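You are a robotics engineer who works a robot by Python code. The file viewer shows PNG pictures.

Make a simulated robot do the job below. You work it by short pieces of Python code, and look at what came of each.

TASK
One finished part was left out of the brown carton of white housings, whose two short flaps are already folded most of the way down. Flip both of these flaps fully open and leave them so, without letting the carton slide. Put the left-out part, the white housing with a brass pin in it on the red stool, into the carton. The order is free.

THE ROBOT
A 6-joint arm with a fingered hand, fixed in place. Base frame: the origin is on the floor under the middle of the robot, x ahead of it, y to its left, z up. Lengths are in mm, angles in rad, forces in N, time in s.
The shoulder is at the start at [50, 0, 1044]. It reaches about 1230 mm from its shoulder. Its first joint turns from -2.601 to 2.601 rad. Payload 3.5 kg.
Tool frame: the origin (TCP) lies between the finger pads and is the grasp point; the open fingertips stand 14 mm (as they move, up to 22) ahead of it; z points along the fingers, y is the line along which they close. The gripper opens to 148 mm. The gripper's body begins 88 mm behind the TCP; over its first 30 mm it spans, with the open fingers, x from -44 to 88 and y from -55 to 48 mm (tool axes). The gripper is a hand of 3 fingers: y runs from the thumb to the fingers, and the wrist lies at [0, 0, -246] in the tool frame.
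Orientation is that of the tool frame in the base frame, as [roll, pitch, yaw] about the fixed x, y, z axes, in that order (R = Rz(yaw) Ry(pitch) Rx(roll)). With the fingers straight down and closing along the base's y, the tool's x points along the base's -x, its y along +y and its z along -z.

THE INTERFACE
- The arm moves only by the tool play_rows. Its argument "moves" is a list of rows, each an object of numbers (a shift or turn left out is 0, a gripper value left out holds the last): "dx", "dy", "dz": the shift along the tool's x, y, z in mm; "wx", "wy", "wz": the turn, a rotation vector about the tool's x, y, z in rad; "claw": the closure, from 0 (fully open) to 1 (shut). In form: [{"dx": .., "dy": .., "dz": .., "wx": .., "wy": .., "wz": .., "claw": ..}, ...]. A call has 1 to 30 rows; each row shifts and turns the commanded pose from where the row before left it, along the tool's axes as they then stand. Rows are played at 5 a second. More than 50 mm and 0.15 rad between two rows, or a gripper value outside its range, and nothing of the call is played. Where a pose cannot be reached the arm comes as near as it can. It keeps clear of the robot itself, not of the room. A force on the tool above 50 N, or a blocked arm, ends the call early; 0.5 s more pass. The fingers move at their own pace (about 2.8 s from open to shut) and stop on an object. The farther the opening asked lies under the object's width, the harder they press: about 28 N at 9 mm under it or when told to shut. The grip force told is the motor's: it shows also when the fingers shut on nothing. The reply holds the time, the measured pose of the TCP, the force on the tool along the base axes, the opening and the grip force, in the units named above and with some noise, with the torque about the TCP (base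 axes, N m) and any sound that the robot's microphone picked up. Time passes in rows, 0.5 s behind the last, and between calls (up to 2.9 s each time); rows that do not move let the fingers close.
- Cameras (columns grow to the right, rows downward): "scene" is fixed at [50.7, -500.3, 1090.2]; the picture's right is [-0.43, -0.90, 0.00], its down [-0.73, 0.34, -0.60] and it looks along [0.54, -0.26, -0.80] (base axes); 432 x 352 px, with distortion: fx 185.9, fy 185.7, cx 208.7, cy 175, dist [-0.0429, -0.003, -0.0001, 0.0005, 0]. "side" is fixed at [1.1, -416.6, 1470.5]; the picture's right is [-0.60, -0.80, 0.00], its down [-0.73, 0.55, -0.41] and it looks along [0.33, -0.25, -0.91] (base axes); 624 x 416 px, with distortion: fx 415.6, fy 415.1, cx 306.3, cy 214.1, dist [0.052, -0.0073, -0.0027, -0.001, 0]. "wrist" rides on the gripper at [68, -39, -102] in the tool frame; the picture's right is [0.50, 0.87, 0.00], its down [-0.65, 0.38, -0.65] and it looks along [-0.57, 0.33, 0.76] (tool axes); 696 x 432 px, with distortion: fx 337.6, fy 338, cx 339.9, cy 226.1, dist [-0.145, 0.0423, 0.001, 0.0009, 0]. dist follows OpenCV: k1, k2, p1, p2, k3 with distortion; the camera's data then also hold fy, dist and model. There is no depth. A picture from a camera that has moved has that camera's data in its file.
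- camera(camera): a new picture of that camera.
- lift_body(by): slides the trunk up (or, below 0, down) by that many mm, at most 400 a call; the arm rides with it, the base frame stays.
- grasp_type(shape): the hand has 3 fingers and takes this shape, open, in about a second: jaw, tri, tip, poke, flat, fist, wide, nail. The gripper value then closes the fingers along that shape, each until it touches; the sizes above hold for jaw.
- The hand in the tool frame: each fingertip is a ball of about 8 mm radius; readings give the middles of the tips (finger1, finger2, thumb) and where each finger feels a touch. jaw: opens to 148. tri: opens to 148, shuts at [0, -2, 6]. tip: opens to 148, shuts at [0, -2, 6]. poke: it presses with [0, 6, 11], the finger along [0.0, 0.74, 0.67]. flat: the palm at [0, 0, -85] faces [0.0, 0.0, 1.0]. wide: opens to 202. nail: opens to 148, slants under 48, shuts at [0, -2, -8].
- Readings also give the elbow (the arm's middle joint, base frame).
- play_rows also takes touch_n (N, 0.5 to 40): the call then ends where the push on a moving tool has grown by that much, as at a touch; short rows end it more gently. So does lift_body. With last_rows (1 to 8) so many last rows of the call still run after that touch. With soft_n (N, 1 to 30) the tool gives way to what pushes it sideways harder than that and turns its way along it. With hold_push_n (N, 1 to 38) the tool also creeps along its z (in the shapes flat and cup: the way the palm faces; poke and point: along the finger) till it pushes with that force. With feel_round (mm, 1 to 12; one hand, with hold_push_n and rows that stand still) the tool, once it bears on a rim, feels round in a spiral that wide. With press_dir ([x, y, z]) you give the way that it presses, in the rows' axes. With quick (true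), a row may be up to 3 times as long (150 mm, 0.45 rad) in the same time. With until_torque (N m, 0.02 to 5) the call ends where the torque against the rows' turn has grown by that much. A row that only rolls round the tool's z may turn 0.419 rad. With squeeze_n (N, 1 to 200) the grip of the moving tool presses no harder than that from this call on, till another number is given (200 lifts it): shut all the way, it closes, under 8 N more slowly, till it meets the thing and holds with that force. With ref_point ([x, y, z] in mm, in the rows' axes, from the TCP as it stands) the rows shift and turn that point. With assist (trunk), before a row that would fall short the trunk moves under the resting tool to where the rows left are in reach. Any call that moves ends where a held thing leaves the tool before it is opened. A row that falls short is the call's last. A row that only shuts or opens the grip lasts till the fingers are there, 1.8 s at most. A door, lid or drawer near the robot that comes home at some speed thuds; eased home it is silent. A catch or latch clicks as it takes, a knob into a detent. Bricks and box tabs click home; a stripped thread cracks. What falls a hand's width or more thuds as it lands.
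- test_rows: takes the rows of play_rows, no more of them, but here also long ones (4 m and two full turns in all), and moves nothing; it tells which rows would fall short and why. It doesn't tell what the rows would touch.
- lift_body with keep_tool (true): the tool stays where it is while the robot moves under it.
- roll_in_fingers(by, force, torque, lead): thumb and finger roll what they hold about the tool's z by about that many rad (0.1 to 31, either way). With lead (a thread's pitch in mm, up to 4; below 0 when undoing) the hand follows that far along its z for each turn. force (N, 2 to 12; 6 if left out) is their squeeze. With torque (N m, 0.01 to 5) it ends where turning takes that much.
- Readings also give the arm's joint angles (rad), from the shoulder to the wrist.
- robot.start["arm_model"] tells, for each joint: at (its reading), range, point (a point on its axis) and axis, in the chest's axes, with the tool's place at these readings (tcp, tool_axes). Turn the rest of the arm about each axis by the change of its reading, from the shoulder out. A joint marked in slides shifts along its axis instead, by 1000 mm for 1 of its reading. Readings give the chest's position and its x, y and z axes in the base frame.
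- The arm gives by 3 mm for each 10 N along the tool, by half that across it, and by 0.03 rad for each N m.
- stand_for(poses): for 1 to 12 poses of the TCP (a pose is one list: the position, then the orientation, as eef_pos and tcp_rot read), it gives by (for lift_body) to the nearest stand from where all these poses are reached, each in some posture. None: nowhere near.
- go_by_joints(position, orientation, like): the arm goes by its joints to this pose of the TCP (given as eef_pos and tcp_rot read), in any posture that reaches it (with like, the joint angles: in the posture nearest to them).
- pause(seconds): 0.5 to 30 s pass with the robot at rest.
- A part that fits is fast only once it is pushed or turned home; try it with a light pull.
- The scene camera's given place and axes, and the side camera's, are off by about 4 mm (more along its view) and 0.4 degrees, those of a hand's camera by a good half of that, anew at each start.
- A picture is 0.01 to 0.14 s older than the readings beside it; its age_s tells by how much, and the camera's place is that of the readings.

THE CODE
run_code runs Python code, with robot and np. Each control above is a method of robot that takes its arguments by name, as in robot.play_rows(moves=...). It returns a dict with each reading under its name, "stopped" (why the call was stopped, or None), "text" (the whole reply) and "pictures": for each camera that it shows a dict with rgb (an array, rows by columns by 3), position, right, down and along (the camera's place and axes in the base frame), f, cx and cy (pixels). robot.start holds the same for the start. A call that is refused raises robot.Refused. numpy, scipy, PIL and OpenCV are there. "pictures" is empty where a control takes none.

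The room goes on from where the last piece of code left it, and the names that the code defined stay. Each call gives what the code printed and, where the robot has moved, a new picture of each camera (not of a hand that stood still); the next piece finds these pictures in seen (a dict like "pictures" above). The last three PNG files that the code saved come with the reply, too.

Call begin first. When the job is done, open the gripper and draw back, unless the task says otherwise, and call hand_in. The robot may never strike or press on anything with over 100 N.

Request:
begin()

```text
The code runs in /workdir/runs/start0.
clock: 0.0
eef_pos: [505.3, -484.9, 798.4]
tcp_rot: [3.141, -0.001, 3.141]
force: [-0.5, -0.6, 0.4]
ft_torque: [-0.02, 0.02, 0.02]
grip_width: 147.9
grip_force: 0.0
shape: jaw
fingertips: [[71.1, 41.2, 6.1], [-71.6, 41.1, 5.9], [-0.3, -82.2, 5.9]]
joint angles: [0.817, 0.0, 0.113, 0.113, 0.0, -1.571, -2.388]
elbow: [438.5, -414.0, 1043.7]
trunk travel left (down, up): [-559.0, 411.0]
chest position: [0.1, 0.4, 1044.7]
chest axes: [[1.0, 0.0, 0.0], [0.0, 1.0, 0.0], [0.0, 0.0, 1.0]]
at 0 s; pictures: scene, wrist, side
```

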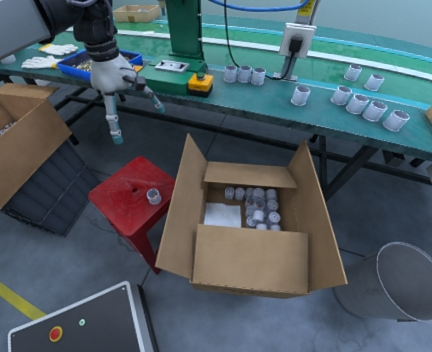

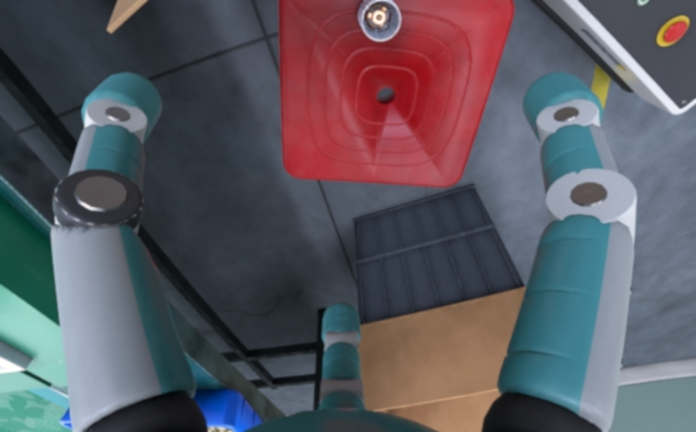

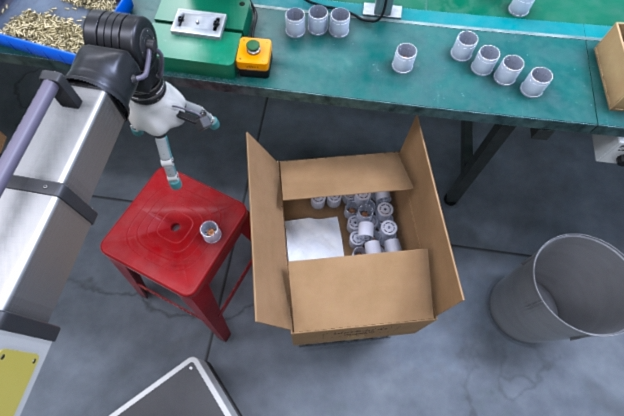

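```python
import cv2, json
from PIL import Image
s=robot.start
for k,v in s.items():
    if k not in('pictures','text'): print(k,v)
for n,p in s['pictures'].items():
    print(n,{k:v for k,v in p.items() if k!='rgb'})
def big(p,name,box=None,sc=3):
    im=p['rgb']
    if box: im=im[box[1]:box[3],box[0]:box[2]]
    Image.fromarray(cv2.resize(im,None,fx=sc,fy=sc,interpolation=cv2.INTER_CUBIC)).save(name)
big(s['pictures']['side'],'a.png',(180,90,500,370),4)
big(s['pictures']['scene'],'b.png',(120,110,380,320),5)
```

```text
stopped None
clock 0.0
eef_pos [505.3, -484.9, 798.4]
tcp_rot [3.141, -0.001, 3.141]
force [-0.5, -0.6, 0.4]
ft_torque [-0.02, 0.02, 0.02]
grip_width 147.9
grip_force 0.0
shape jaw
fingertips [[71.1, 41.2, 6.1], [-71.6, 41.1, 5.9], [-0.3, -82.2, 5.9]]
joint angles [0.817, 0.0, 0.113, 0.113, 0.0, -1.571, -2.388]
elbow [438.5, -414.0, 1043.7]
trunk travel left (down, up) [-559.0, 411.0]
chest position [0.1, 0.4, 1044.7]
chest axes [[1.0, 0.0, 0.0], [0.0, 1.0, 0.0], [0.0, 0.0, 1.0]]
arm_model {'at': [0.81629, 0.0, 0.11292, 0.11292, 0.00017, -1.5701, -2.38726], 'range': [[-2.56563, 2.56563], [0.0, 0.0], [0.0, 0.27925], [0.0, 0.27925], [-2.86234, 2.86234], [-2.00713, 2.00713], [-3.00197, 3.00197]], 'point': [[50.0, 0.0, -109.9], [50.0, 0.0, 0.1], [346.5, -315.3, 0.1], [437.5, -412.1, 0.1], [437.5, -412.1, 0.1], [506.0, -485.0, 0.1], [506.0, -485.0, -64.9]], 'axis': [[0.0, 0.0, -1.0], [0.0, 0.0, 0.0], [0.685, -0.7286, 0.0], [0.685, -0.7286, 0.0], [0.685, -0.7286, 0.0], [-0.7286, -0.6849, -0.0002], [0.0006, -0.0004, -1.0]], 'slides': [False, False, True, True, False, False, False], 'tcp': [506.1, -485.1, -245.6], 'tool_axes': [[-1.0, -0.0001, -0.0006], [-0.0001, 1.0, -0.0004], [0.0006, -0.0004, -1.0]]}
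scene {'position': array([  50.7, -500.3, 1090.2]), 'right': array([-0.4273, -0.9041,  0.    ]), 'down': array([-0.7254,  0.3429, -0.5969]), 'along': array([ 0.5396, -0.2551, -0.8023]), 'f': 185.9, 'cx': 208.7, 'cy': 175.0, 'fy': 185.7, 'dist': array([-0.0429, -0.003 , -0.0001,  0.0005,  0.    ]), 'model': 'radial', 'age_s': 0.049}
wrist {'position': array([ 436.6, -525.1,  900.1]), 'right': array([-0.5008,  0.8656,  0.0011]), 'down': array([0.6547, 0.3781, 0.6545]), 'along': array([ 0.5661,  0.3285, -0.756 ]), 'f': 337.6, 'cx': 339.9, 'cy': 226.1, 'fy': 338.0, 'dist': array([-0.145 ,  0.0423,  0.001 ,  0.0009,  0.    ]), 'model': 'radial', 'age_s': 0.024}
side {'position': array([ 1.1000e+00, -4.1660e+02,  1.4705e+03]), 'right': array([-0.5981, -0.8014,  0.    ]), 'down': array([-0.7308,  0.5454, -0.4104]), 'along': array([ 0.3289, -0.2455, -0.9119]), 'f': 415.6, 'cx': 306.3, 'cy': 214.1, 'fy': 415.1, 'dist': array([ 0.052 , -0.0073, -0.0027, -0.001 ,  0.    ]), 'model': 'radial', 'age_s': 0.036}
at 0 s; pictures: a.png, b.png
```

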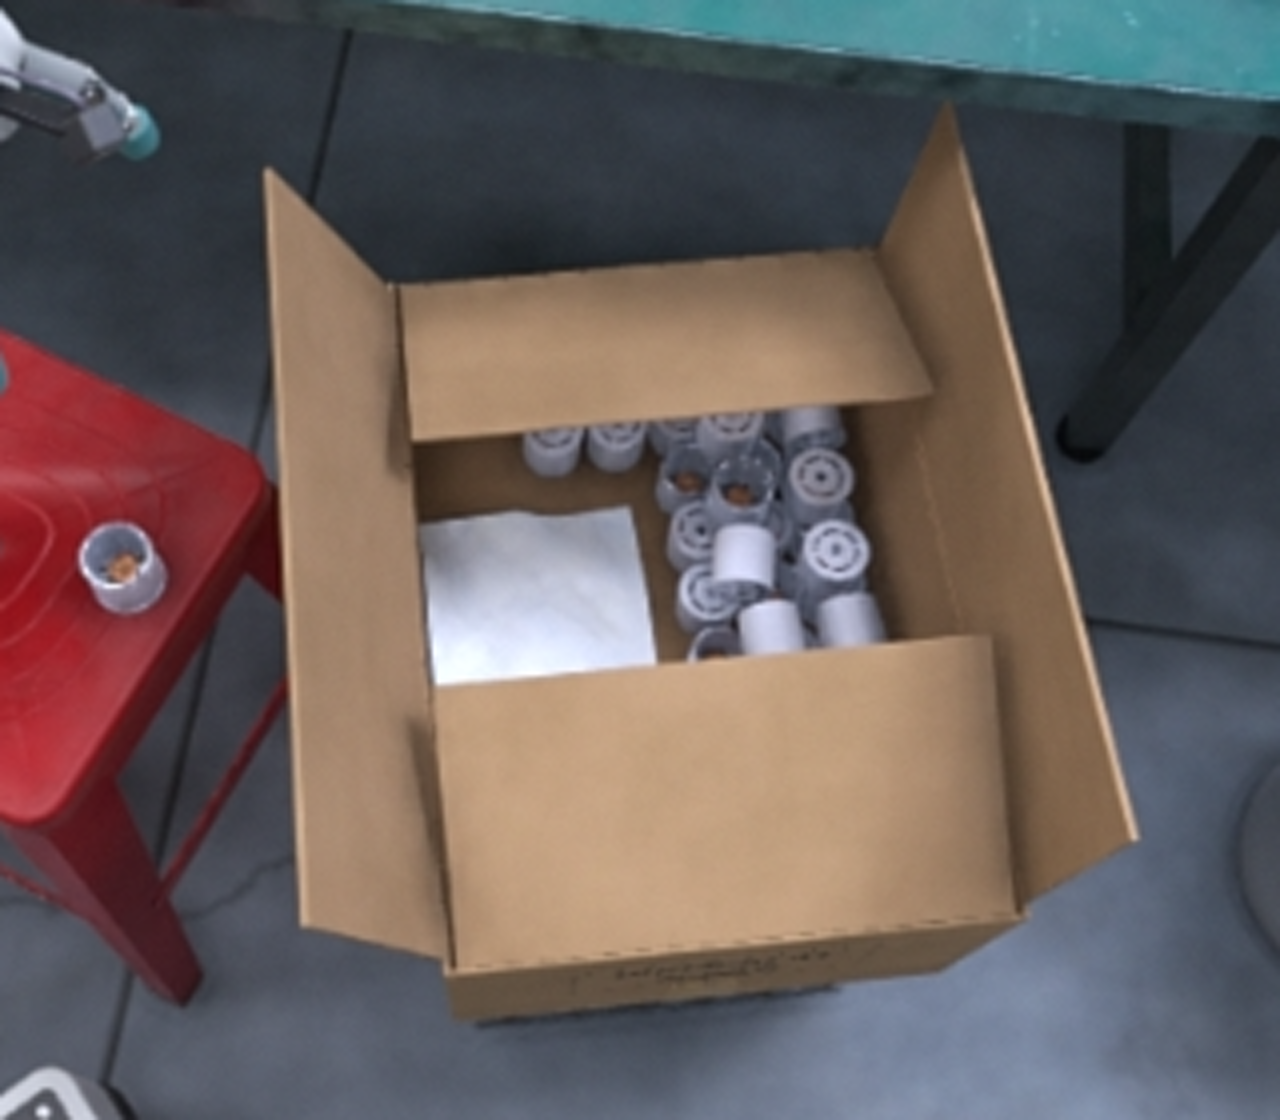

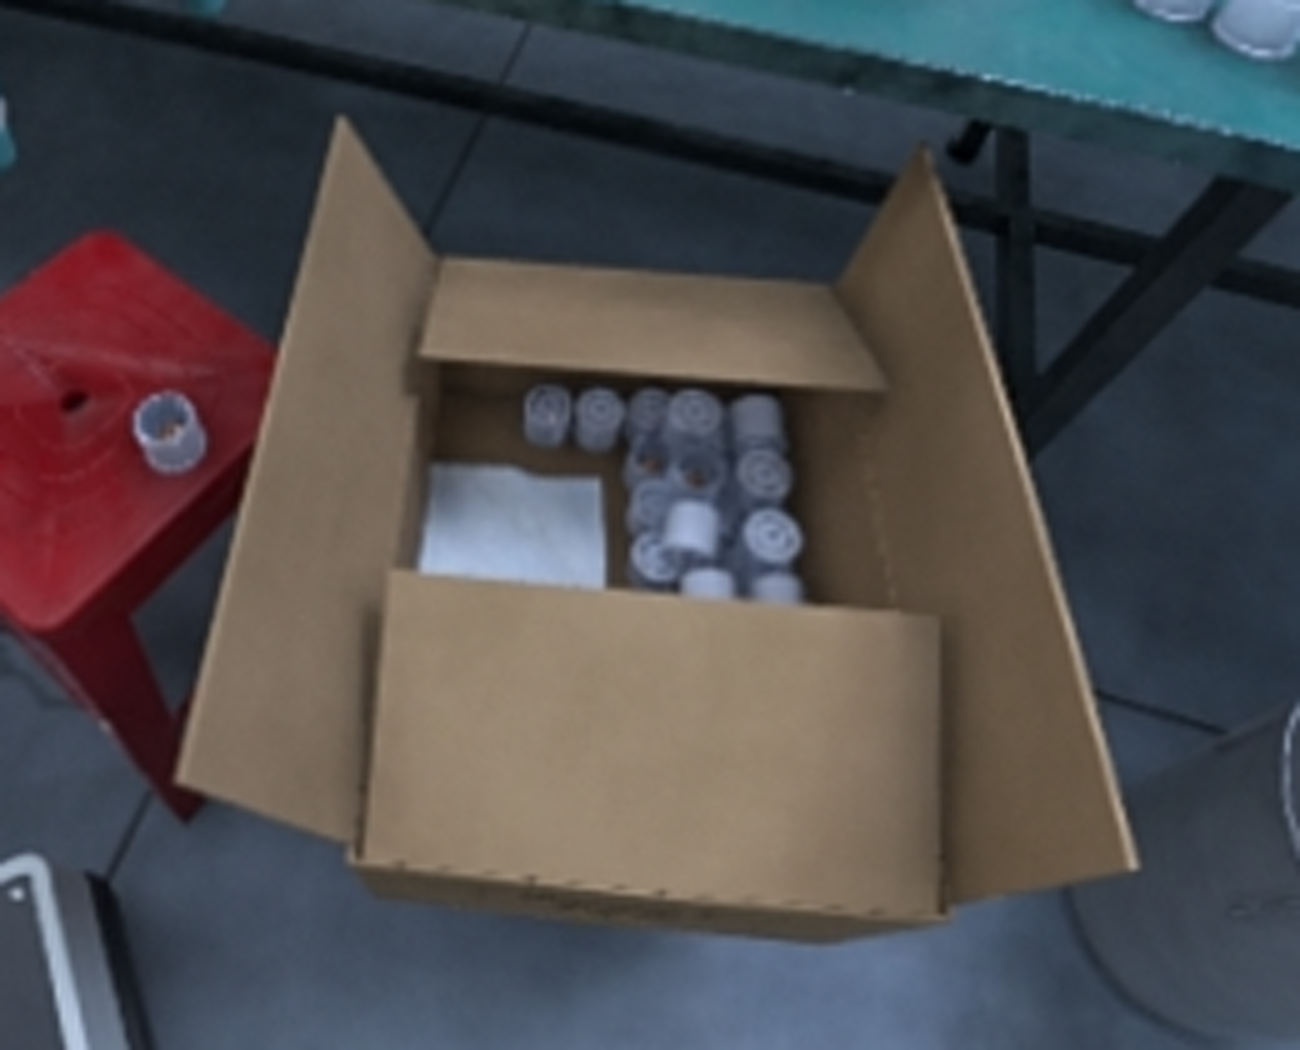

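```python
from scipy.spatial.transform import Rotation as Rot
def K(p): return np.array([[p['f'],0,p['cx']],[0,p['fy'],p['cy']],[0,0,1.]])
def ray(p,u,v):
    xy=cv2.undistortPointsIter(np.array([[[u,v]]],float),K(p),np.array(p['dist'],float),None,None,(cv2.TERM_CRITERIA_COUNT|cv2.TERM_CRITERIA_EPS,100,1e-9))[0,0]
    d=xy[0]*p['right']+xy[1]*p['down']+p['along']
    return np.array(p['position'],float),d/np.linalg.norm(d)
def tri(*rs):
    A=np.zeros((3,3));b=np.zeros(3)
    for o,d in rs:
        M=np.eye(3)-np.outer(d,d);A+=M;b+=M@o
    x=np.linalg.solve(A,b)
    return x,[round(float(np.linalg.norm(np.cross(x-o,d))),1) for o,d in rs]
def onz(p,u,v,z):
    o,d=ray(p,u,v);return o+d*(z-o[2])/d[2]
def proj(p,X):
    X=np.atleast_2d(X).astype(float)-p['position']
    C=np.stack([X@p['right'],X@p['down'],X@p['along']],1)
    return cv2.projectPoints(C,np.zeros(3),np.zeros(3),K(p),np.array(p['dist'],float))[0][:,0]
np.set_printoptions(precision=1,suppress=True)
P0=s['pictures']
def A(u,v): return ray(P0['side'],180+(u+.5)/4-.5,90+(v+.5)/4-.5)
def B(u,v): return ray(P0['scene'],120+(u+.5)/5-.5,110+(v+.5)/5-.5)
pts={'farhingeL':((398,286),(440,258)),'farhingeR':((876,249),(832,286)),'fartipL':((413,441),(419,355)),'fartipR':((933,394),(886,390)),
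'neartipL':((436,686),(389,570)),'neartipR':((991,635),(939,616)),'nearhingeL':((452,970),(358,860)),'nearhingeR':((1018,914),(944,915)),
'LflapFar':((267,168),(341,116)),'LflapNear':((303,924),(177,780)),'RflapFar':((948,102),(924,144)),'RflapNear':((1136,838),(1137,868)),
'housingtop':((116,556),(165,420)),'paperTR':((630,507),(601,478)),'botL':((455,1020),(380,897)),'botR':((942,970),(838,942))}
G={}
for k,(a,b) in pts.items():
    x,e=tri(A(*a),B(*b));G[k]=x;print(k,x,e)
print(robot.test_rows(moves=[{'dz':100}])['text'])
print(robot.test_rows(moves=[{'dz':-200}])['text'])
print(robot.test_rows(moves=[{'dx':200,'dy':-200}])['text'])
big(P0['wrist'],'c.png',(270,0,530,200),4)
```

```text
farhingeL [ 535.  -722.4  474.5] [1.5, 1.5]
farhingeR [ 346.7 -988.1  506.7] [0.6, 0.6]
fartipL [ 396.1 -641.4  555.5] [1.6, 1.6]
fartipR [ 224.6 -905.2  576.2] [0.1, 0.1]
neartipL [ 263.8 -562.   544.5] [0.9, 0.9]
neartipR [  89.9 -819.1  592. ] [0.6, 0.6]
nearhingeL [ 143.1 -482.1  425.8] [1.4, 1.4]
nearhingeR [ -30.9 -745.6  534.9] [2.5, 2.5]
LflapFar [ 560.9 -656.1  638.7] [0.9, 0.9]
LflapNear [ 180.7 -423.4  622. ] [0.4, 0.4]
RflapFar [ 341.6 -998.9  661.3] [1.2, 1.2]
RflapNear [ -33.6 -764.9  676.8] [1.4, 1.4]
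housingtop [ 485.5 -460.   460.2] [1.3, 1.3]
paperTR [ 356.  -802.6  308.9] [2.8, 2.8]
botL [ 147.5 -480.3  151.5] [3.4, 3.4]
botR [ -32.1 -733.4  397.6] [4.3, 4.3]
would fall short: row 1 (row 1: the arm can't take that pose from this posture; short by 99.0 mm and 0.0 rad; the last pose is in reach with the trunk moved by -100.0 mm; with assist the robot looks for a place from which the rows are in reach)
fingertips at the last pose, as now bent (base frame): [[435.0, -444.0, 693.0], [577.0, -444.0, 693.0], [506.0, -567.0, 693.0]]
would fall short: row 1 (row 1: the arm can't take that pose from this posture; short by 201.0 mm and 0.0 rad; the last pose is in reach with the trunk moved by 200.0 mm; with assist the robot looks for a place from which the rows are in reach)
fingertips at the last pose, as now bent (base frame): [[435.0, -444.0, 993.0], [577.0, -444.0, 993.0], [506.0, -567.0, 993.0]]
every row is in reach
fingertips at the last pose, as now bent (base frame): [[235.0, -644.0, 793.0], [377.0, -644.0, 793.0], [306.0, -767.0, 793.0]]
at 0 s; pictures: scene, wrist, side, c.png
```

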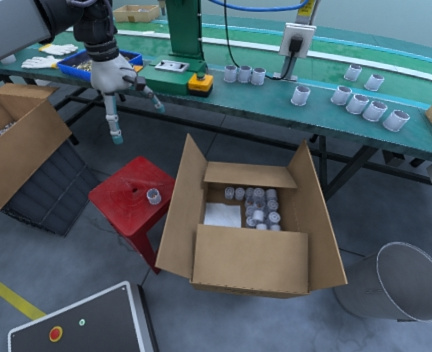

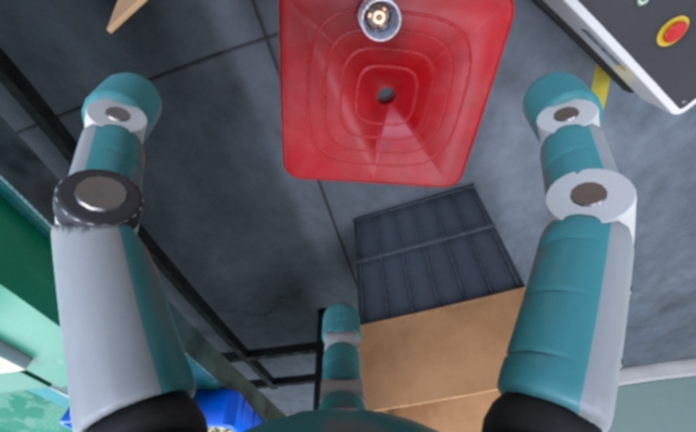

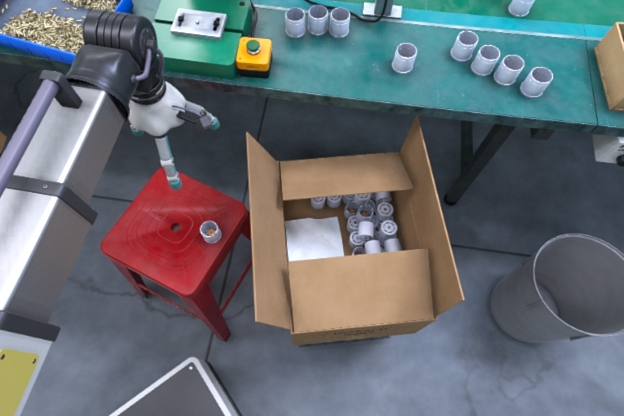

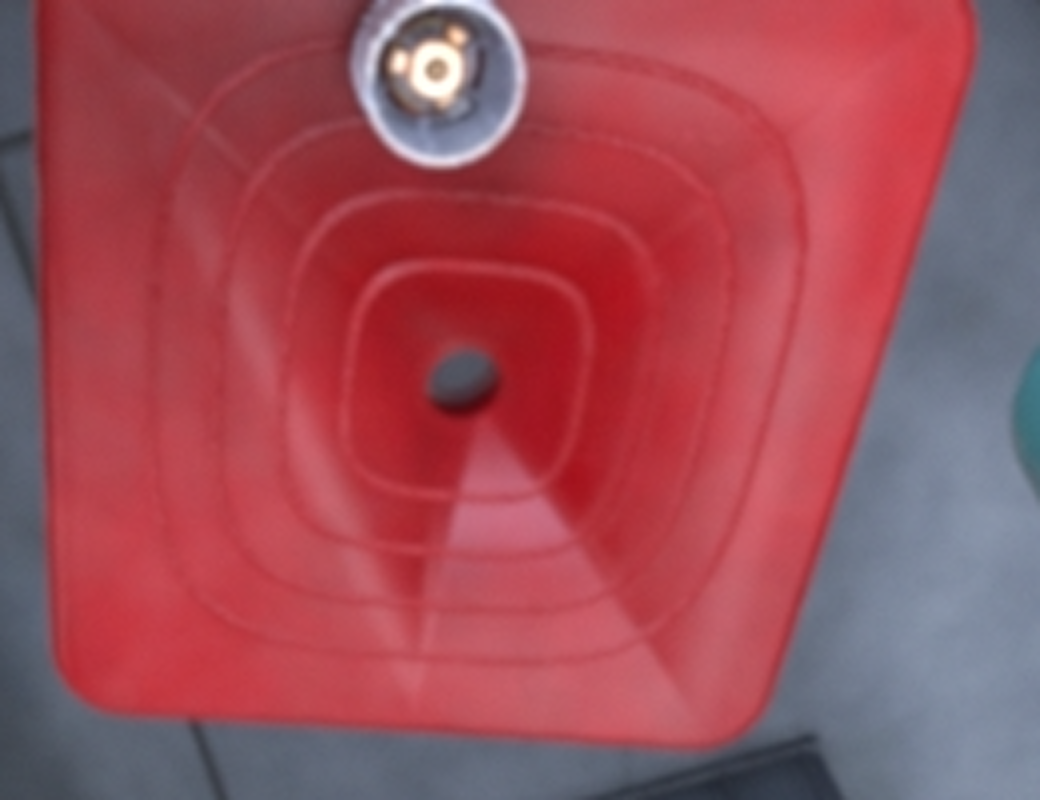

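```python
for dz in (5,15,30):
    print(dz,robot.test_rows(moves=[{'dz':dz}])['text'])
print(robot.test_rows(moves=[{'wy':0.3}])['text'])
r=robot.test_rows(moves=[{'dx':5}]);print(r.keys())
import inspect
print([m for m in dir(robot) if not m.startswith('_')])
big(P0['side'],'a.png',None,2)
big(P0['scene'],'b.png',None,3)
```

```text
5 would fall short: row 1 (row 1: the arm can't take that pose from this posture; short by 5.0 mm and 0.0 rad; no clear posture reaches the last pose from here; with assist the robot looks for a place from which the rows are in reach)
fingertips at the last pose, as now bent (base frame): [[435.0, -444.0, 788.0], [577.0, -444.0, 788.0], [506.0, -567.0, 788.0]]
15 would fall short: row 1 (row 1: the arm can't take that pose from this posture; short by 15.0 mm and 0.0 rad; no clear posture reaches the last pose from here; with assist the robot looks for a place from which the rows are in reach)
fingertips at the last pose, as now bent (base frame): [[435.0, -444.0, 778.0], [577.0, -444.0, 778.0], [506.0, -567.0, 778.0]]
30 would fall short: row 1 (row 1: the arm can't take that pose from this posture; short by 30.0 mm and 0.0 rad; no clear posture reaches the last pose from here; with assist the robot looks for a place from which the rows are in reach)
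fingertips at the last pose, as now bent (base frame): [[435.0, -444.0, 763.0], [577.0, -444.0, 763.0], [506.0, -567.0, 763.0]]
would fall short: row 1 (row 1: the arm can't take that pose from this posture; short by 2.0 mm and 0.157 rad; no clear posture reaches the last pose from here; it does with the tool turned by [0.0, -0.262, 0.0] rad about the base axes; with assist the robot looks for a place from which the rows are in reach)
fingertips at the last pose, as now bent (base frame): [[437.0, -444.0, 814.0], [572.0, -444.0, 772.0], [504.0, -567.0, 793.0]]
dict_keys(['stopped', 'text', 'every row is in reach', 'fingertips at the last pose, as now bent (base frame)', 'pictures'])
['Refused', 'start']
at 0 s; pictures: scene, wrist, side, a.png, b.png
```

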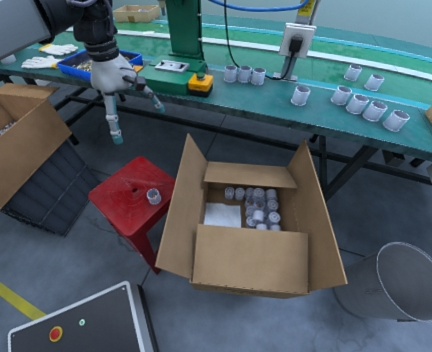

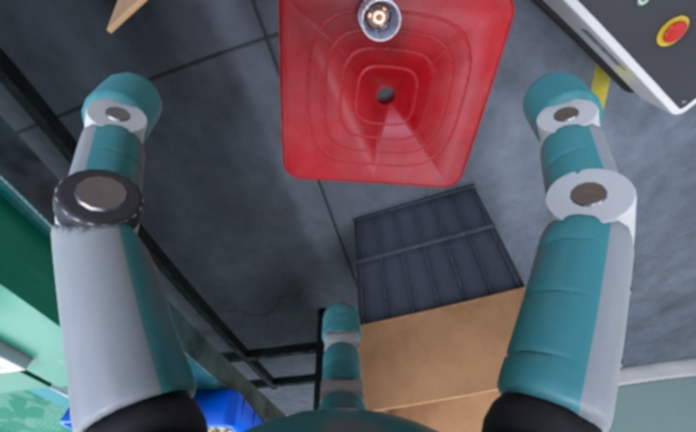

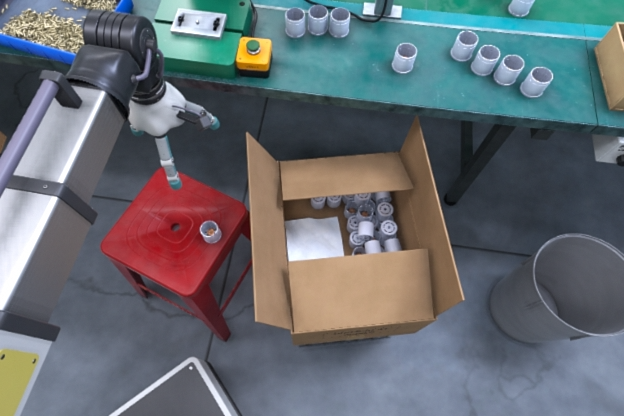

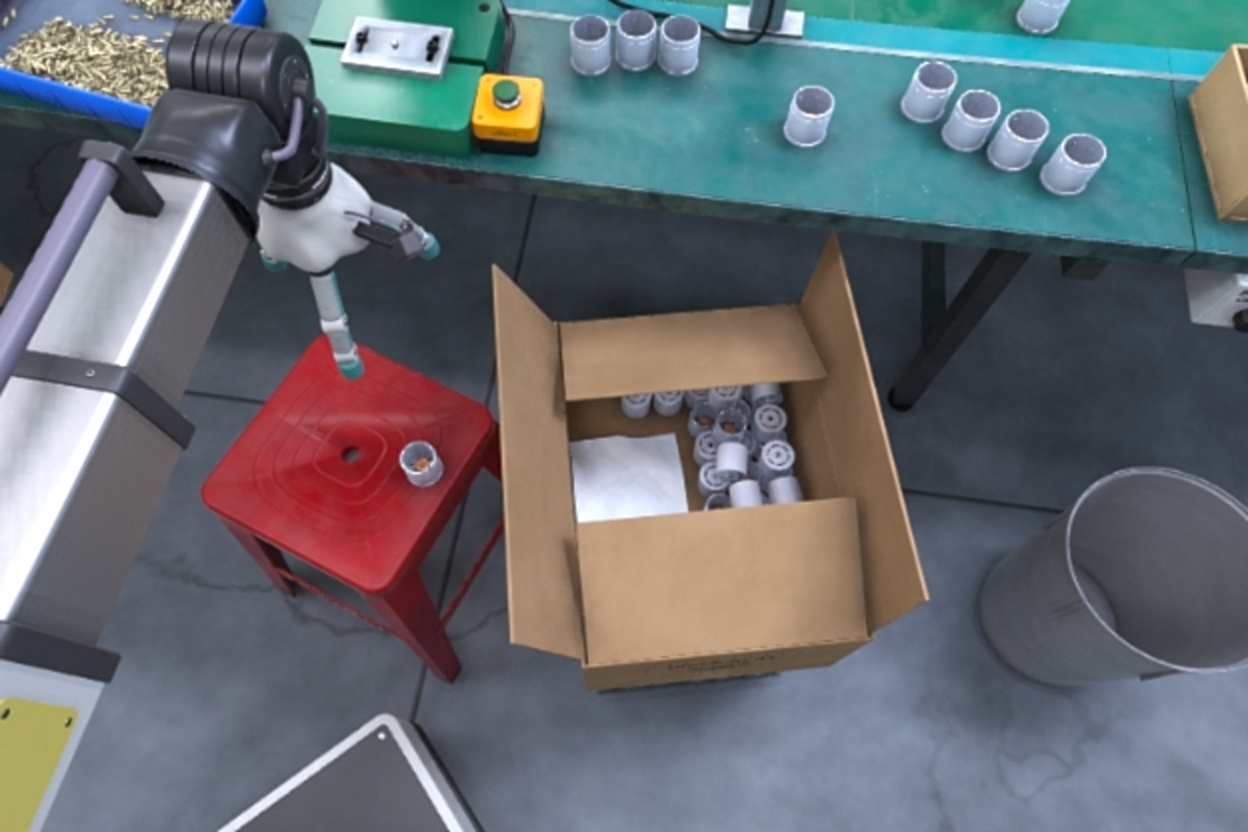

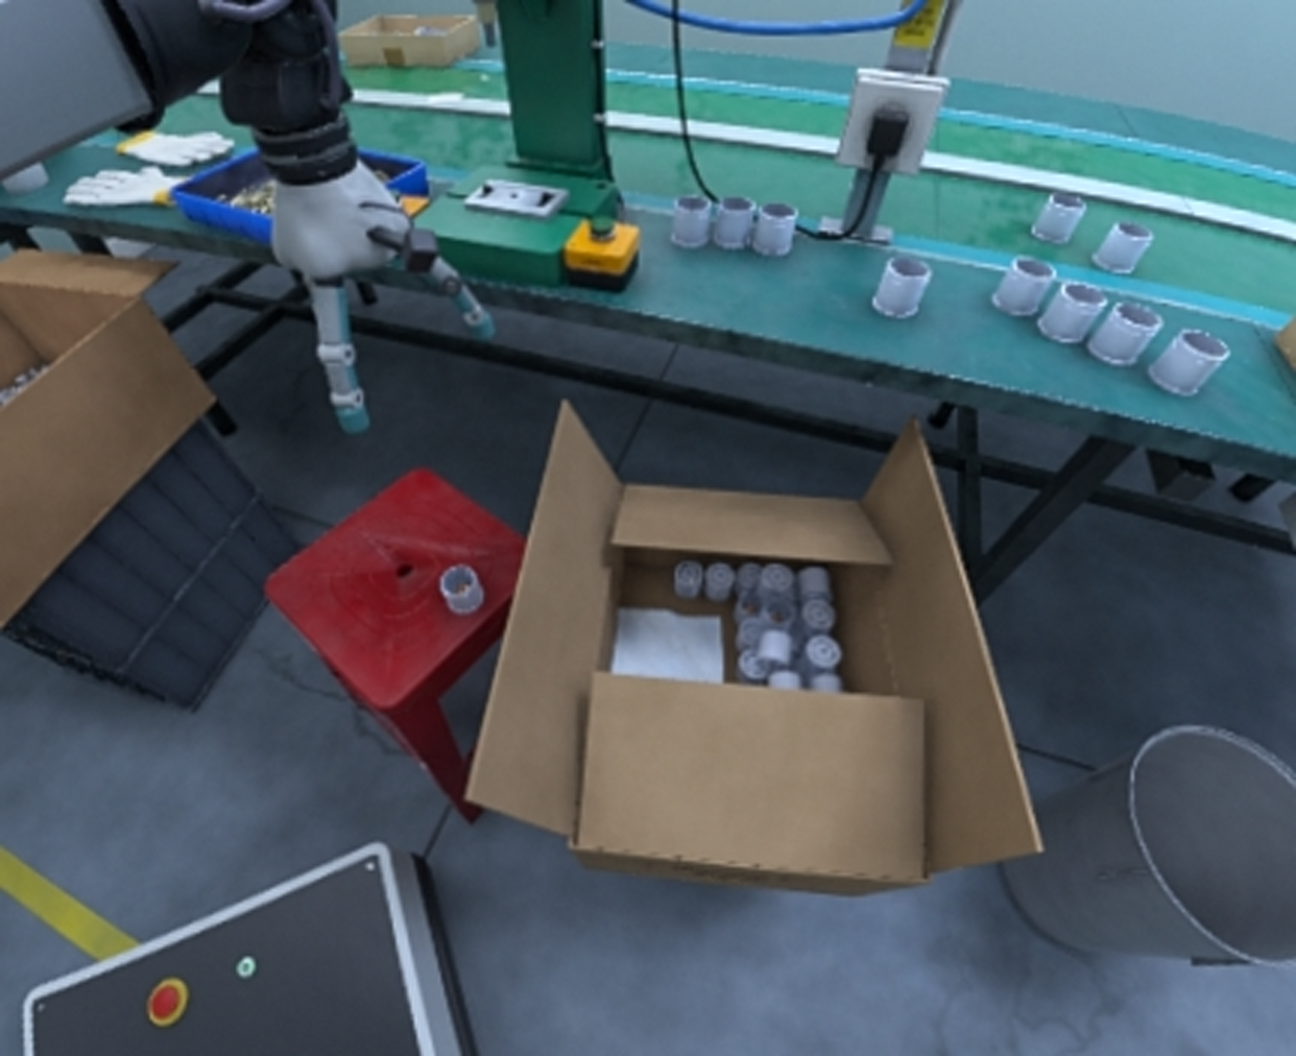

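```python
L=246.
st=dict(robot.start)
def Rm(r=None): return Rot.from_euler('xyz',(r or st)['tcp_rot']).as_matrix()
def Pm(r=None): return np.array((r or st)['eef_pos'],float)
def Wm(r=None): return Pm(r)-L*Rm(r)[:,2]
def show(r):
    print('t',r.get('clock'),'tcp',r['eef_pos'],'W',Wm(r),'F',r['force'],'T',r['ft_torque'],'w',r['grip_width'],'gf',r['grip_force'],'q',r['joint angles'],'stop',r['stopped'],{k:v for k,v in r.items() if 'touch' in k or 'sound' in k or 'heard' in k})
def upd(r,pr=True):
    global st
    if 'eef_pos' in r: st=r
    if pr: show(r)
    return r
def Rdown(psi):  # psi: azimuth (deg) of tool y
    a=np.radians(psi);y=np.array([np.cos(a),np.sin(a),0]);z=np.array([0,0,-1.]);return np.stack([np.cross(y,z),y,z],1)
def rows_from(poses,p0=None,R0=None):
    p=Pm() if p0 is None else p0;R=Rm() if R0 is None else R0;rows=[]
    for p1,R1 in poses:
        d=R.T@(p1-p);w=Rot.from_matrix(R.T@R1).as_rotvec()
        rows.append(dict(zip(('dx','dy','dz','wx','wy','wz'),map(float,[*d,*w]))));p,R=p1,R1
    return rows
def path(way,step=30,astep=0.12):
    # way: list of (wrist xy, R)
    W=Wm();R=Rm();z=W[2];poses=[]
    for xy,R1 in way:
        W1=np.array([xy[0],xy[1],z]) if xy is not None else W
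        R1=R if R1 is None else R1
        rv=Rot.from_matrix(R.T@R1).as_rotvec()
        dist=np.linalg.norm(W1-W)+L*np.linalg.norm(rv[:2])
        n=int(max(1,np.ceil(dist/step),np.ceil(np.linalg.norm(rv)/astep)))
        for i in range(1,n+1):
            Ri=R@Rot.from_rotvec(rv*i/n).as_matrix();Wi=W+(W1-W)*i/n
            poses.append((Wi+L*Ri[:,2],Ri))
        W,R=W1,R1
    return poses
def go(way,step=30,astep=0.12,test=False,**kw):
    rows=rows_from(path(way,step,astep))
    if test:
        print(len(rows),robot.test_rows(moves=rows[:30])['text']);return
    for i in range(0,len(rows),30):
        r=upd(robot.play_rows(moves=rows[i:i+30],**kw))
        if r['stopped']: break
    return r
def lift(by,**kw): return upd(robot.lift_body(by=float(by),**kw))
def cam(n): return robot.camera(camera=n)['pictures'][n]
lift(60)
r=go([(None,Rdown(0)),(None,Rdown(-75))]);print(r['text'])
```

```text
t 1.1 tcp [505.4, -485.0, 860.2] W [ 505.6 -485.1 1106.2] F [-0.3, -0.5, 0.5] T [-0.01, -0.03, 0.01] w 147.9 gf 0.0 q [0.817, 0.0, 0.113, 0.113, 0.0, -1.571, -2.388] stop None {}
t 6.4 tcp [506.8, -486.4, 858.2] W [ 506.4 -486.7 1104.2] F [-0.8, 0.4, -0.1] T [0.0, 0.0, -0.01] w 147.9 gf 0.2 q [0.817, 0.0, 0.113, 0.113, 0.0, -1.569, 0.494] stop None {}
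clock: 6.4
eef_pos: [506.8, -486.4, 858.2]
tcp_rot: [-3.141, -0.002, 0.261]
force: [-0.8, 0.4, -0.1]
ft_torque: [0.0, 0.0, -0.01]
grip_width: 147.9
grip_force: 0.2
shape: jaw
fingertips: [[71.1, 41.2, 6.1], [-71.6, 41.1, 5.9], [-0.3, -82.2, 5.9]]
joint angles: [0.817, 0.0, 0.113, 0.113, 0.0, -1.569, 0.494]
elbow: [440.8, -412.4, 1104.0]
joints allow a turn about the tool's z of: [2.443, -3.491]
trunk travel left (down, up): [-619.0, 351.0]
chest position: [-0.1, 0.6, 1103.9]
chest axes: [[1.0, 0.0, 0.0], [0.0, 1.0, 0.0001], [0.0, -0.0001, 1.0]]
at 6 s; pictures: scene, wrist, side
```

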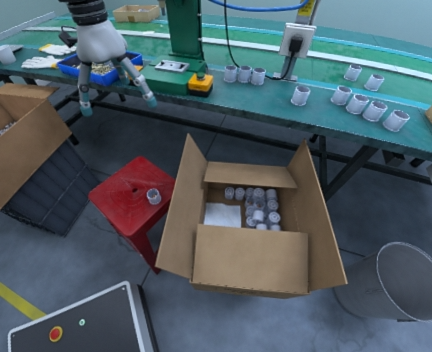

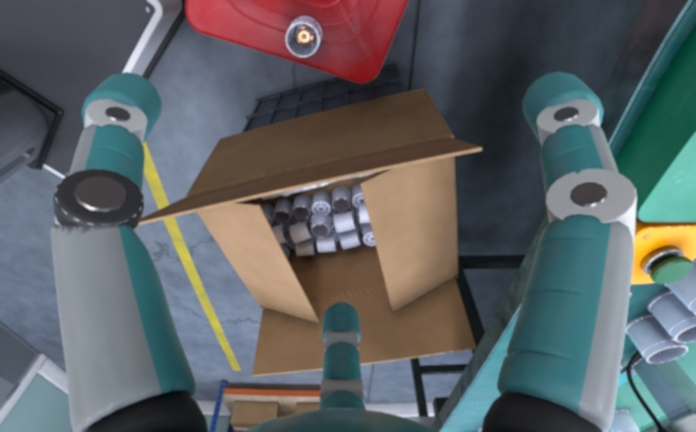

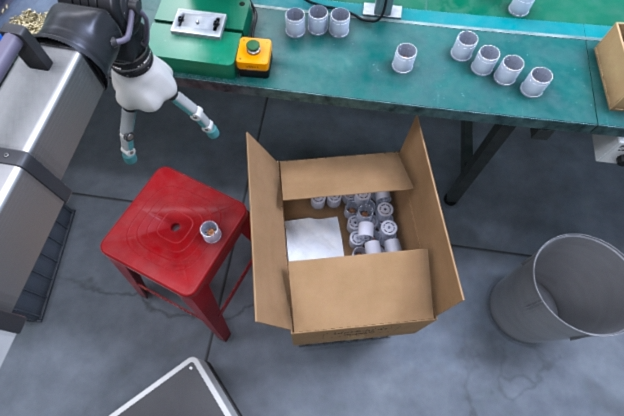

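```python
P1=dict(seen)
big(P1['wrist'],'a.png',(130,0,500,390),3)
```

```text
at 6 s; pictures: a.png
```

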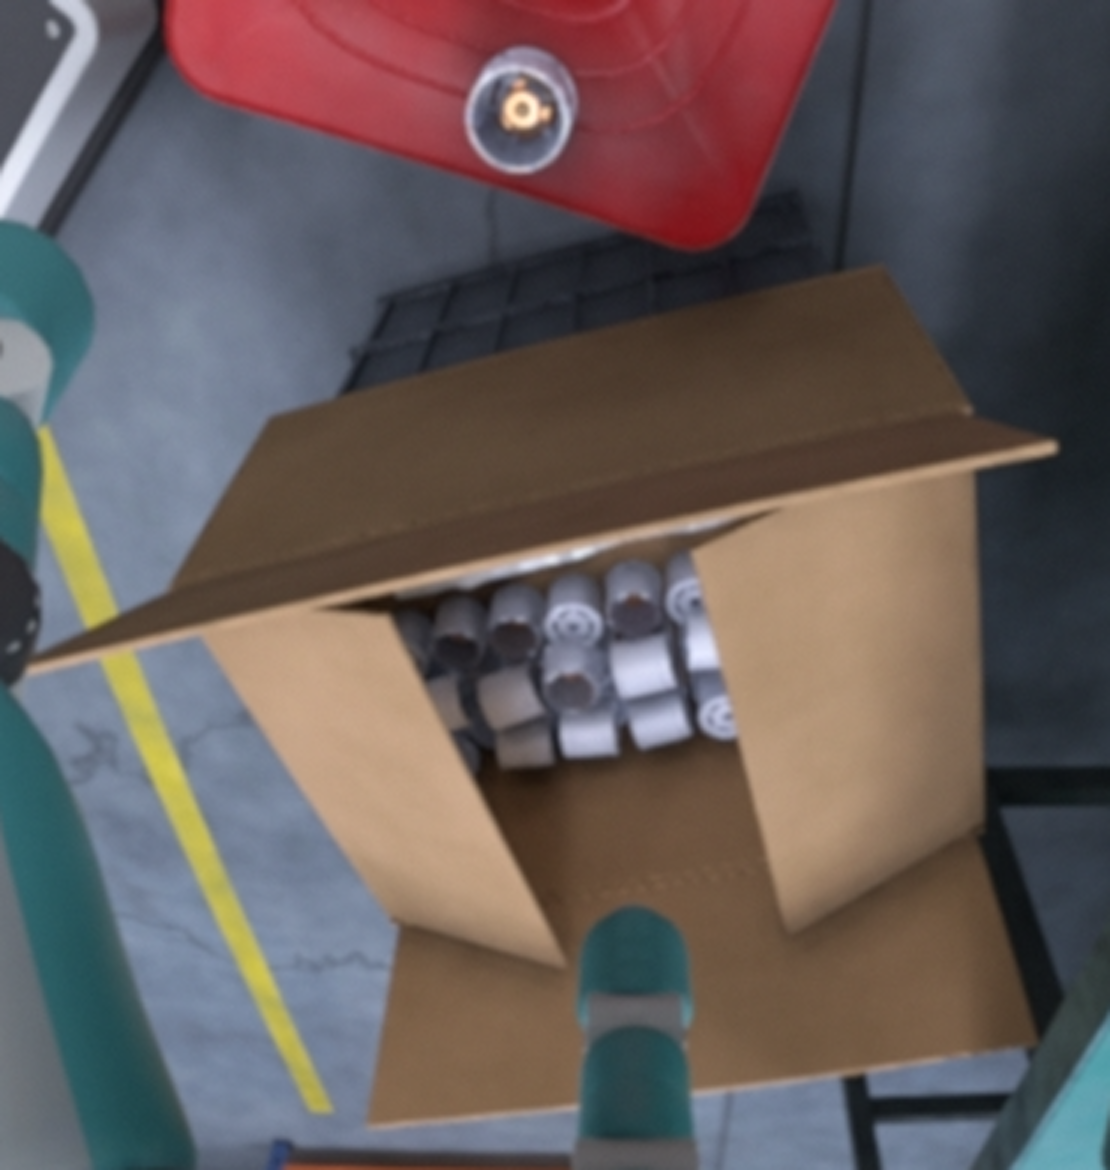

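```python
def C(u,v): return ray(P1['wrist'],130+(u+.5)/3-.5,(v+.5)/3-.5)
wp={'farhingeR':(981,829),'fartipL':(693,549),'fartipR':(791,934),'neartipL':(389,615),'neartipR':(565,968),'nearhingeR':(395,922),'LflapFar':(1056,446),'LflapNear':(24,670),'RflapFar':(1038,1044),'RflapNear':(369,1126),'housingtop':(519,119),'farhingeL':(970,410),'nearhingeL':(171,590),'botL':(272,417)}
for k,c in wp.items():
    a,b=pts[k];x,e=tri(A(*a),B(*b),C(*c));G[k]=x;print(k,x,e)
w0=ray(P0['wrist'],270+(443+.5)/4-.5,(80+.5)/4-.5)
print(tri(A(116,556),B(165,420),C(519,119),w0))
# bench: button
print('button',tri(ray(P1['side'],253,46.5),ray(P1['scene'],200.5,74.5),ray(P1['wrist'],672,270)))
for z in (700,730,760):
    print(z,[onz(P1['side'],*p,z) for p in ((170,74),(350,99),(600,128))],[onz(P1['scene'],*p,z) for p in ((160,95),(300,122),(425,148))])
```

```text
farhingeR [ 351.7 -996.   493.8] [0.5, 2.5, 2.2]
fartipL [ 393.9 -640.1  559.1] [1.3, 2.0, 0.9]
fartipR [ 229.5 -916.   558.8] [1.3, 2.3, 1.1]
neartipL [ 259.4 -560.3  557.5] [1.2, 1.1, 0.1]
neartipR [  92.5 -834.9  560.2] [1.3, 3.9, 2.7]
nearhingeR [ -34.5 -762.6  492.2] [3.9, 3.8, 0.6]
LflapFar [ 551.8 -652.4  648. ] [2.4, 1.8, 1.9]
LflapNear [ 177.3 -427.8  636. ] [4.7, 2.0, 6.6]
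RflapFar [  342.7 -1000.7   658. ] [1.3, 1.8, 1.8]
RflapNear [ -36.  -774.9  656.4] [1.9, 3.5, 1.7]
housingtop [ 465.8 -460.1  493.3] [3.9, 3.6, 1.0]
farhingeL [ 524.7 -716.4  488.6] [2.5, 2.6, 2.8]
nearhingeL [ 133.9 -479.8  490.9] [2.4, 4.3, 2.4]
botL [ 134.6 -477.9  270.7] [4.9, 5.9, 1.5]
(array([ 465. , -459.7,  494.5]), [3.9, 4.0, 0.1, 1.7])
button (array([ 616.6, -737.3,  808.3]), [0.9, 1.5, 1.1])
700 [array([ 761.6, -583.2,  700. ]), array([ 452.1, -879.2,  700. ]), array([   59.7, -1260.4,   700. ])] [array([ 748.1, -618.9,  700. ]), array([ 383.4, -999. ,  700. ]), array([  114.7, -1296.5,   700. ])]
730 [array([ 732. , -576.7,  730. ]), array([ 434.6, -861.2,  730. ]), array([   57.4, -1227.6,   730. ])] [array([ 694.5, -609.8,  730. ]), array([ 357.8, -960.6,  730. ]), array([  109.8, -1235.3,   730. ])]
760 [array([ 702.4, -570.2,  760. ]), array([ 417. , -843.2,  760. ]), array([   55.1, -1194.7,   760. ])] [array([ 640.9, -600.7,  760. ]), array([ 332.2, -922.3,  760. ]), array([  104.9, -1174.1,   760. ])]
at 6 s; pictures: none, as the robot has not moved
```

```python
big(P1['wrist'],'a.png',(400,0,696,432),3)
big(P1['side'],'b.png',(140,20,624,170),3)
big(P1['scene'],'c.png',(110,50,432,190),4)
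```

```text
at 6 s; pictures: a.png, b.png, c.png
```

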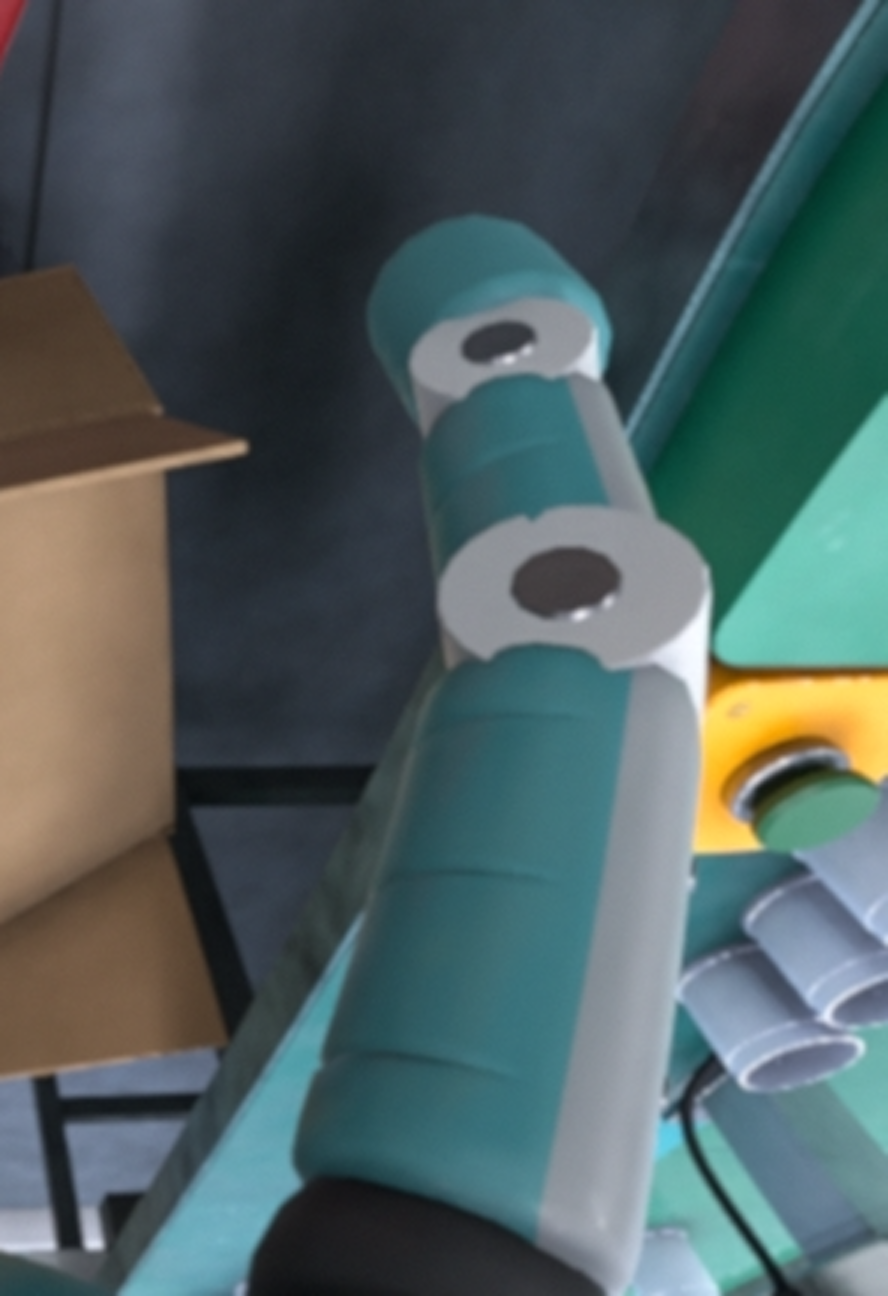

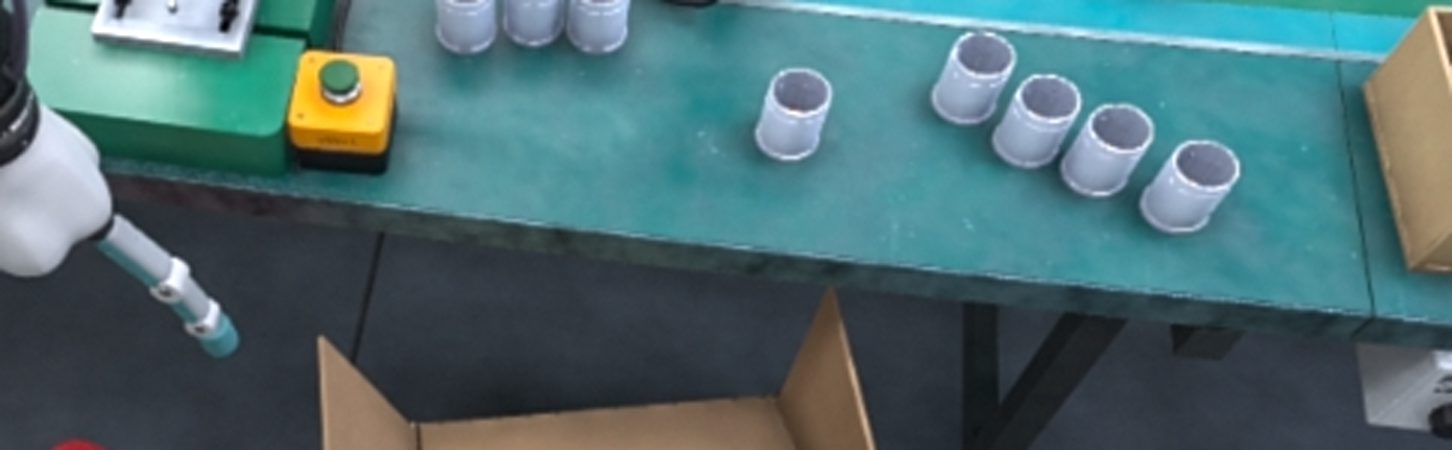

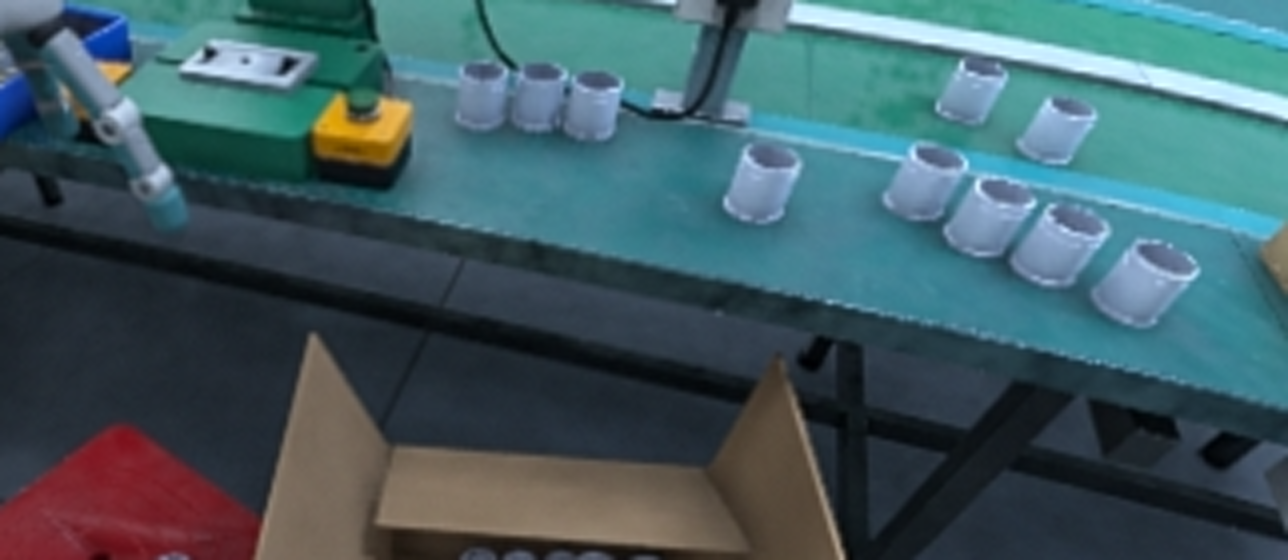

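```python
from scipy.optimize import least_squares
def px(p,box,sc): return lambda u,v: ray(p,box[0]+(u+.5)/sc-.5,box[1]+(v+.5)/sc-.5)
a=px(P1['wrist'],(400,0),3);b=px(P1['side'],(140,20),3);c=px(P1['scene'],(110,50),4)
def fitline(rs):
    def f(q):
        n=np.array([np.cos(q[0]),np.sin(q[0]),0]);t=np.array([-n[1],n[0],0]);X=n*q[1]+[0,0,q[2]]
        return [ (X-o)@np.cross(t,d)/np.linalg.norm(np.cross(t,d)) for o,d in rs]
    r=least_squares(f,[-0.8,900,740]);return r.x,r.fun
top=[a(868,0),a(632,420),a(355,917),a(120,1290),b(110,170),b(600,228),b(1000,276),b(1370,315),c(240,187),c(600,250),c(1000,343)]
low=[a(372,765),a(225,1045),a(105,1270),b(380,232),b(830,290),b(1100,320),c(460,257),c(830,340),c(1050,392)]
q,e=fitline(top);print(np.degrees(q[0]),q,e);qt=q
q,e=fitline(low);print(np.degrees(q[0]),q,e)
H=[G[k] for k in('farhingeL','farhingeR','nearhingeL','nearhingeR')]
O=np.mean(H,0);O[2]=0
U=H[0]+H[1]-H[2]-H[3];U[2]=0;U/=np.linalg.norm(U);V=np.array([-U[1],U[0],0]);Z=np.array([0,0,1.])
M=np.stack([U,V,Z],1)
def toC(X): return (np.array(X)-O)@M
def toB(c): return O+M@np.array(c,float)
print(O,np.degrees(np.arctan2(U[1],U[0])))
for k,x in G.items(): print(k,toC(x))
print('shoulder',toC([50,0,0]),'button',toC([616,-737,808]))
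n=np.array([np.cos(qt[0]),np.sin(qt[0]),0])
for v in(-165,-80,0,80,165,250): print(v,(qt[1]-n@(O+v*V))/(n@U))
```

```text
-44.98463362184107 [ -0.8 897.9 752.2] [-1.7 -1.6 -3.3 -3.2  3.4  4.1  1.1 -0.3 -3.1  3.9  0.8]
-45.061190615096336 [ -0.8 891.7 728.8] [-2.2 -2.2  2.9  3.4 -0.6 -1.2  0.3 -0.4 -0.2]
[ 244.  -738.7    0. ] -31.16654956947641
farhingeL [228.7 164.4 488.6]
farhingeR [ 225.3 -164.4  493.8]
fartipL [ 77.3 162.  559.1]
fartipR [  79.4 -159.2  558.8]
neartipL [-79.1 160.7 557.5]
neartipR [ -79.8 -160.7  560.2]
nearhingeL [-228.1  164.6  490.9]
nearhingeR [-225.9 -164.6  492.2]
LflapFar [218.8 233.2 648. ]
LflapNear [-217.9  231.5  636. ]
RflapFar [ 220.1 -173.1  658. ]
RflapNear [-220.9 -175.8  656.4]
housingtop [ 45.6 353.2 493.3]
paperTR [128.9   3.3 308.9]
botL [-228.5  166.5  270.7]
botR [-238.9 -138.4  397.6]
shoulder [-548.3  531.7    0. ] button [317.5 194.  808. ]
-165 168.6148279213994
-80 189.52127940135742
0 209.19793961778848
80 228.87459983421957
165 249.78105131417755
250 270.6875027941355
at 6 s; pictures: none, as the robot has not moved
```

```python
azU=np.degrees(np.arctan2(U[1],U[0]))
def cxy(u,v): return toB([u,v,0])[:2]
def show(r):
    print('t',r.get('clock'),'tcpC',toC(r['eef_pos']),'WC',toC(Wm(r)),'FC',np.array(r['force'])@M,'T',r['ft_torque'],'w',r['grip_width'],'gf',r['grip_force'],'q',r['joint angles'],'stop',r['stopped'],{k:v for k,v in r.items() if 'touch' in k or 'sound' in k or 'heard' in k})
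go([(cxy(0,180),Rdown(-140))])
lift(-120)
r=upd(robot.grasp_type(shape='poke'));print(r['text'])
go([(cxy(0,30),Rdown(azU-180))])
```

```text
t 9.0 tcpC [ -1.3 180.1 857.8] WC [  -2.4  181.5 1103.8] FC [0.3 0.2 0.7] T [0.01, -0.03, 0.02] w 147.9 gf 0.1 q [1.114, 0.0, 0.105, 0.105, -0.002, -1.564, 1.33] stop None {}
t 10.9 tcpC [ -1.1 180.4 738.4] WC [ -2.2 181.7 984.4] FC [0.4 0.1 0.1] T [0.03, 0.01, 0.01] w 147.9 gf 0.0 q [1.114, 0.0, 0.105, 0.105, -0.002, -1.566, 1.328] stop None {}
t 12.5 tcpC [ -1.1 180.4 738.4] WC [ -2.2 181.7 984.4] FC [-0.4  0.5  0.2] T [0.0, 0.03, -0.02] w 0.1 gf 0.1 q [1.114, 0.0, 0.105, 0.105, -0.002, -1.566, 1.328] stop None {}
clock: 12.5
eef_pos: [336.4, -583.8, 738.4]
tcp_rot: [3.138, -0.006, -0.872]
force: [-0.1, 0.7, 0.2]
ft_torque: [0.0, 0.03, -0.02]
grip_width: 0.1
grip_force: 0.1
shape: poke
fingertips: [[15.0, 9.3, -30.6], [-16.1, 8.5, -30.1], [0.2, 2.8, 4.6]]
joint angles: [1.114, 0.0, 0.105, 0.105, -0.002, -1.566, 1.328]
elbow: [290.9, -492.8, 984.8]
trunk travel left (down, up): [-499.0, 471.0]
chest position: [-0.1, -0.1, 984.5]
chest axes: [[1.0, 0.0, 0.0], [0.0, 1.0, 0.0001], [0.0, -0.0001, 1.0]]
t 15.2 tcpC [  0.3  31.  739.2] WC [  0.7  28.8 985.2] FC [-0.  -0.5 -0.1] T [0.01, -0.03, -0.02] w 0.1 gf 0.1 q [1.286, 0.0, 0.152, 0.152, 0.005, -1.578, 2.403] stop None {}
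at 15 s; pictures: scene, wrist, side
```

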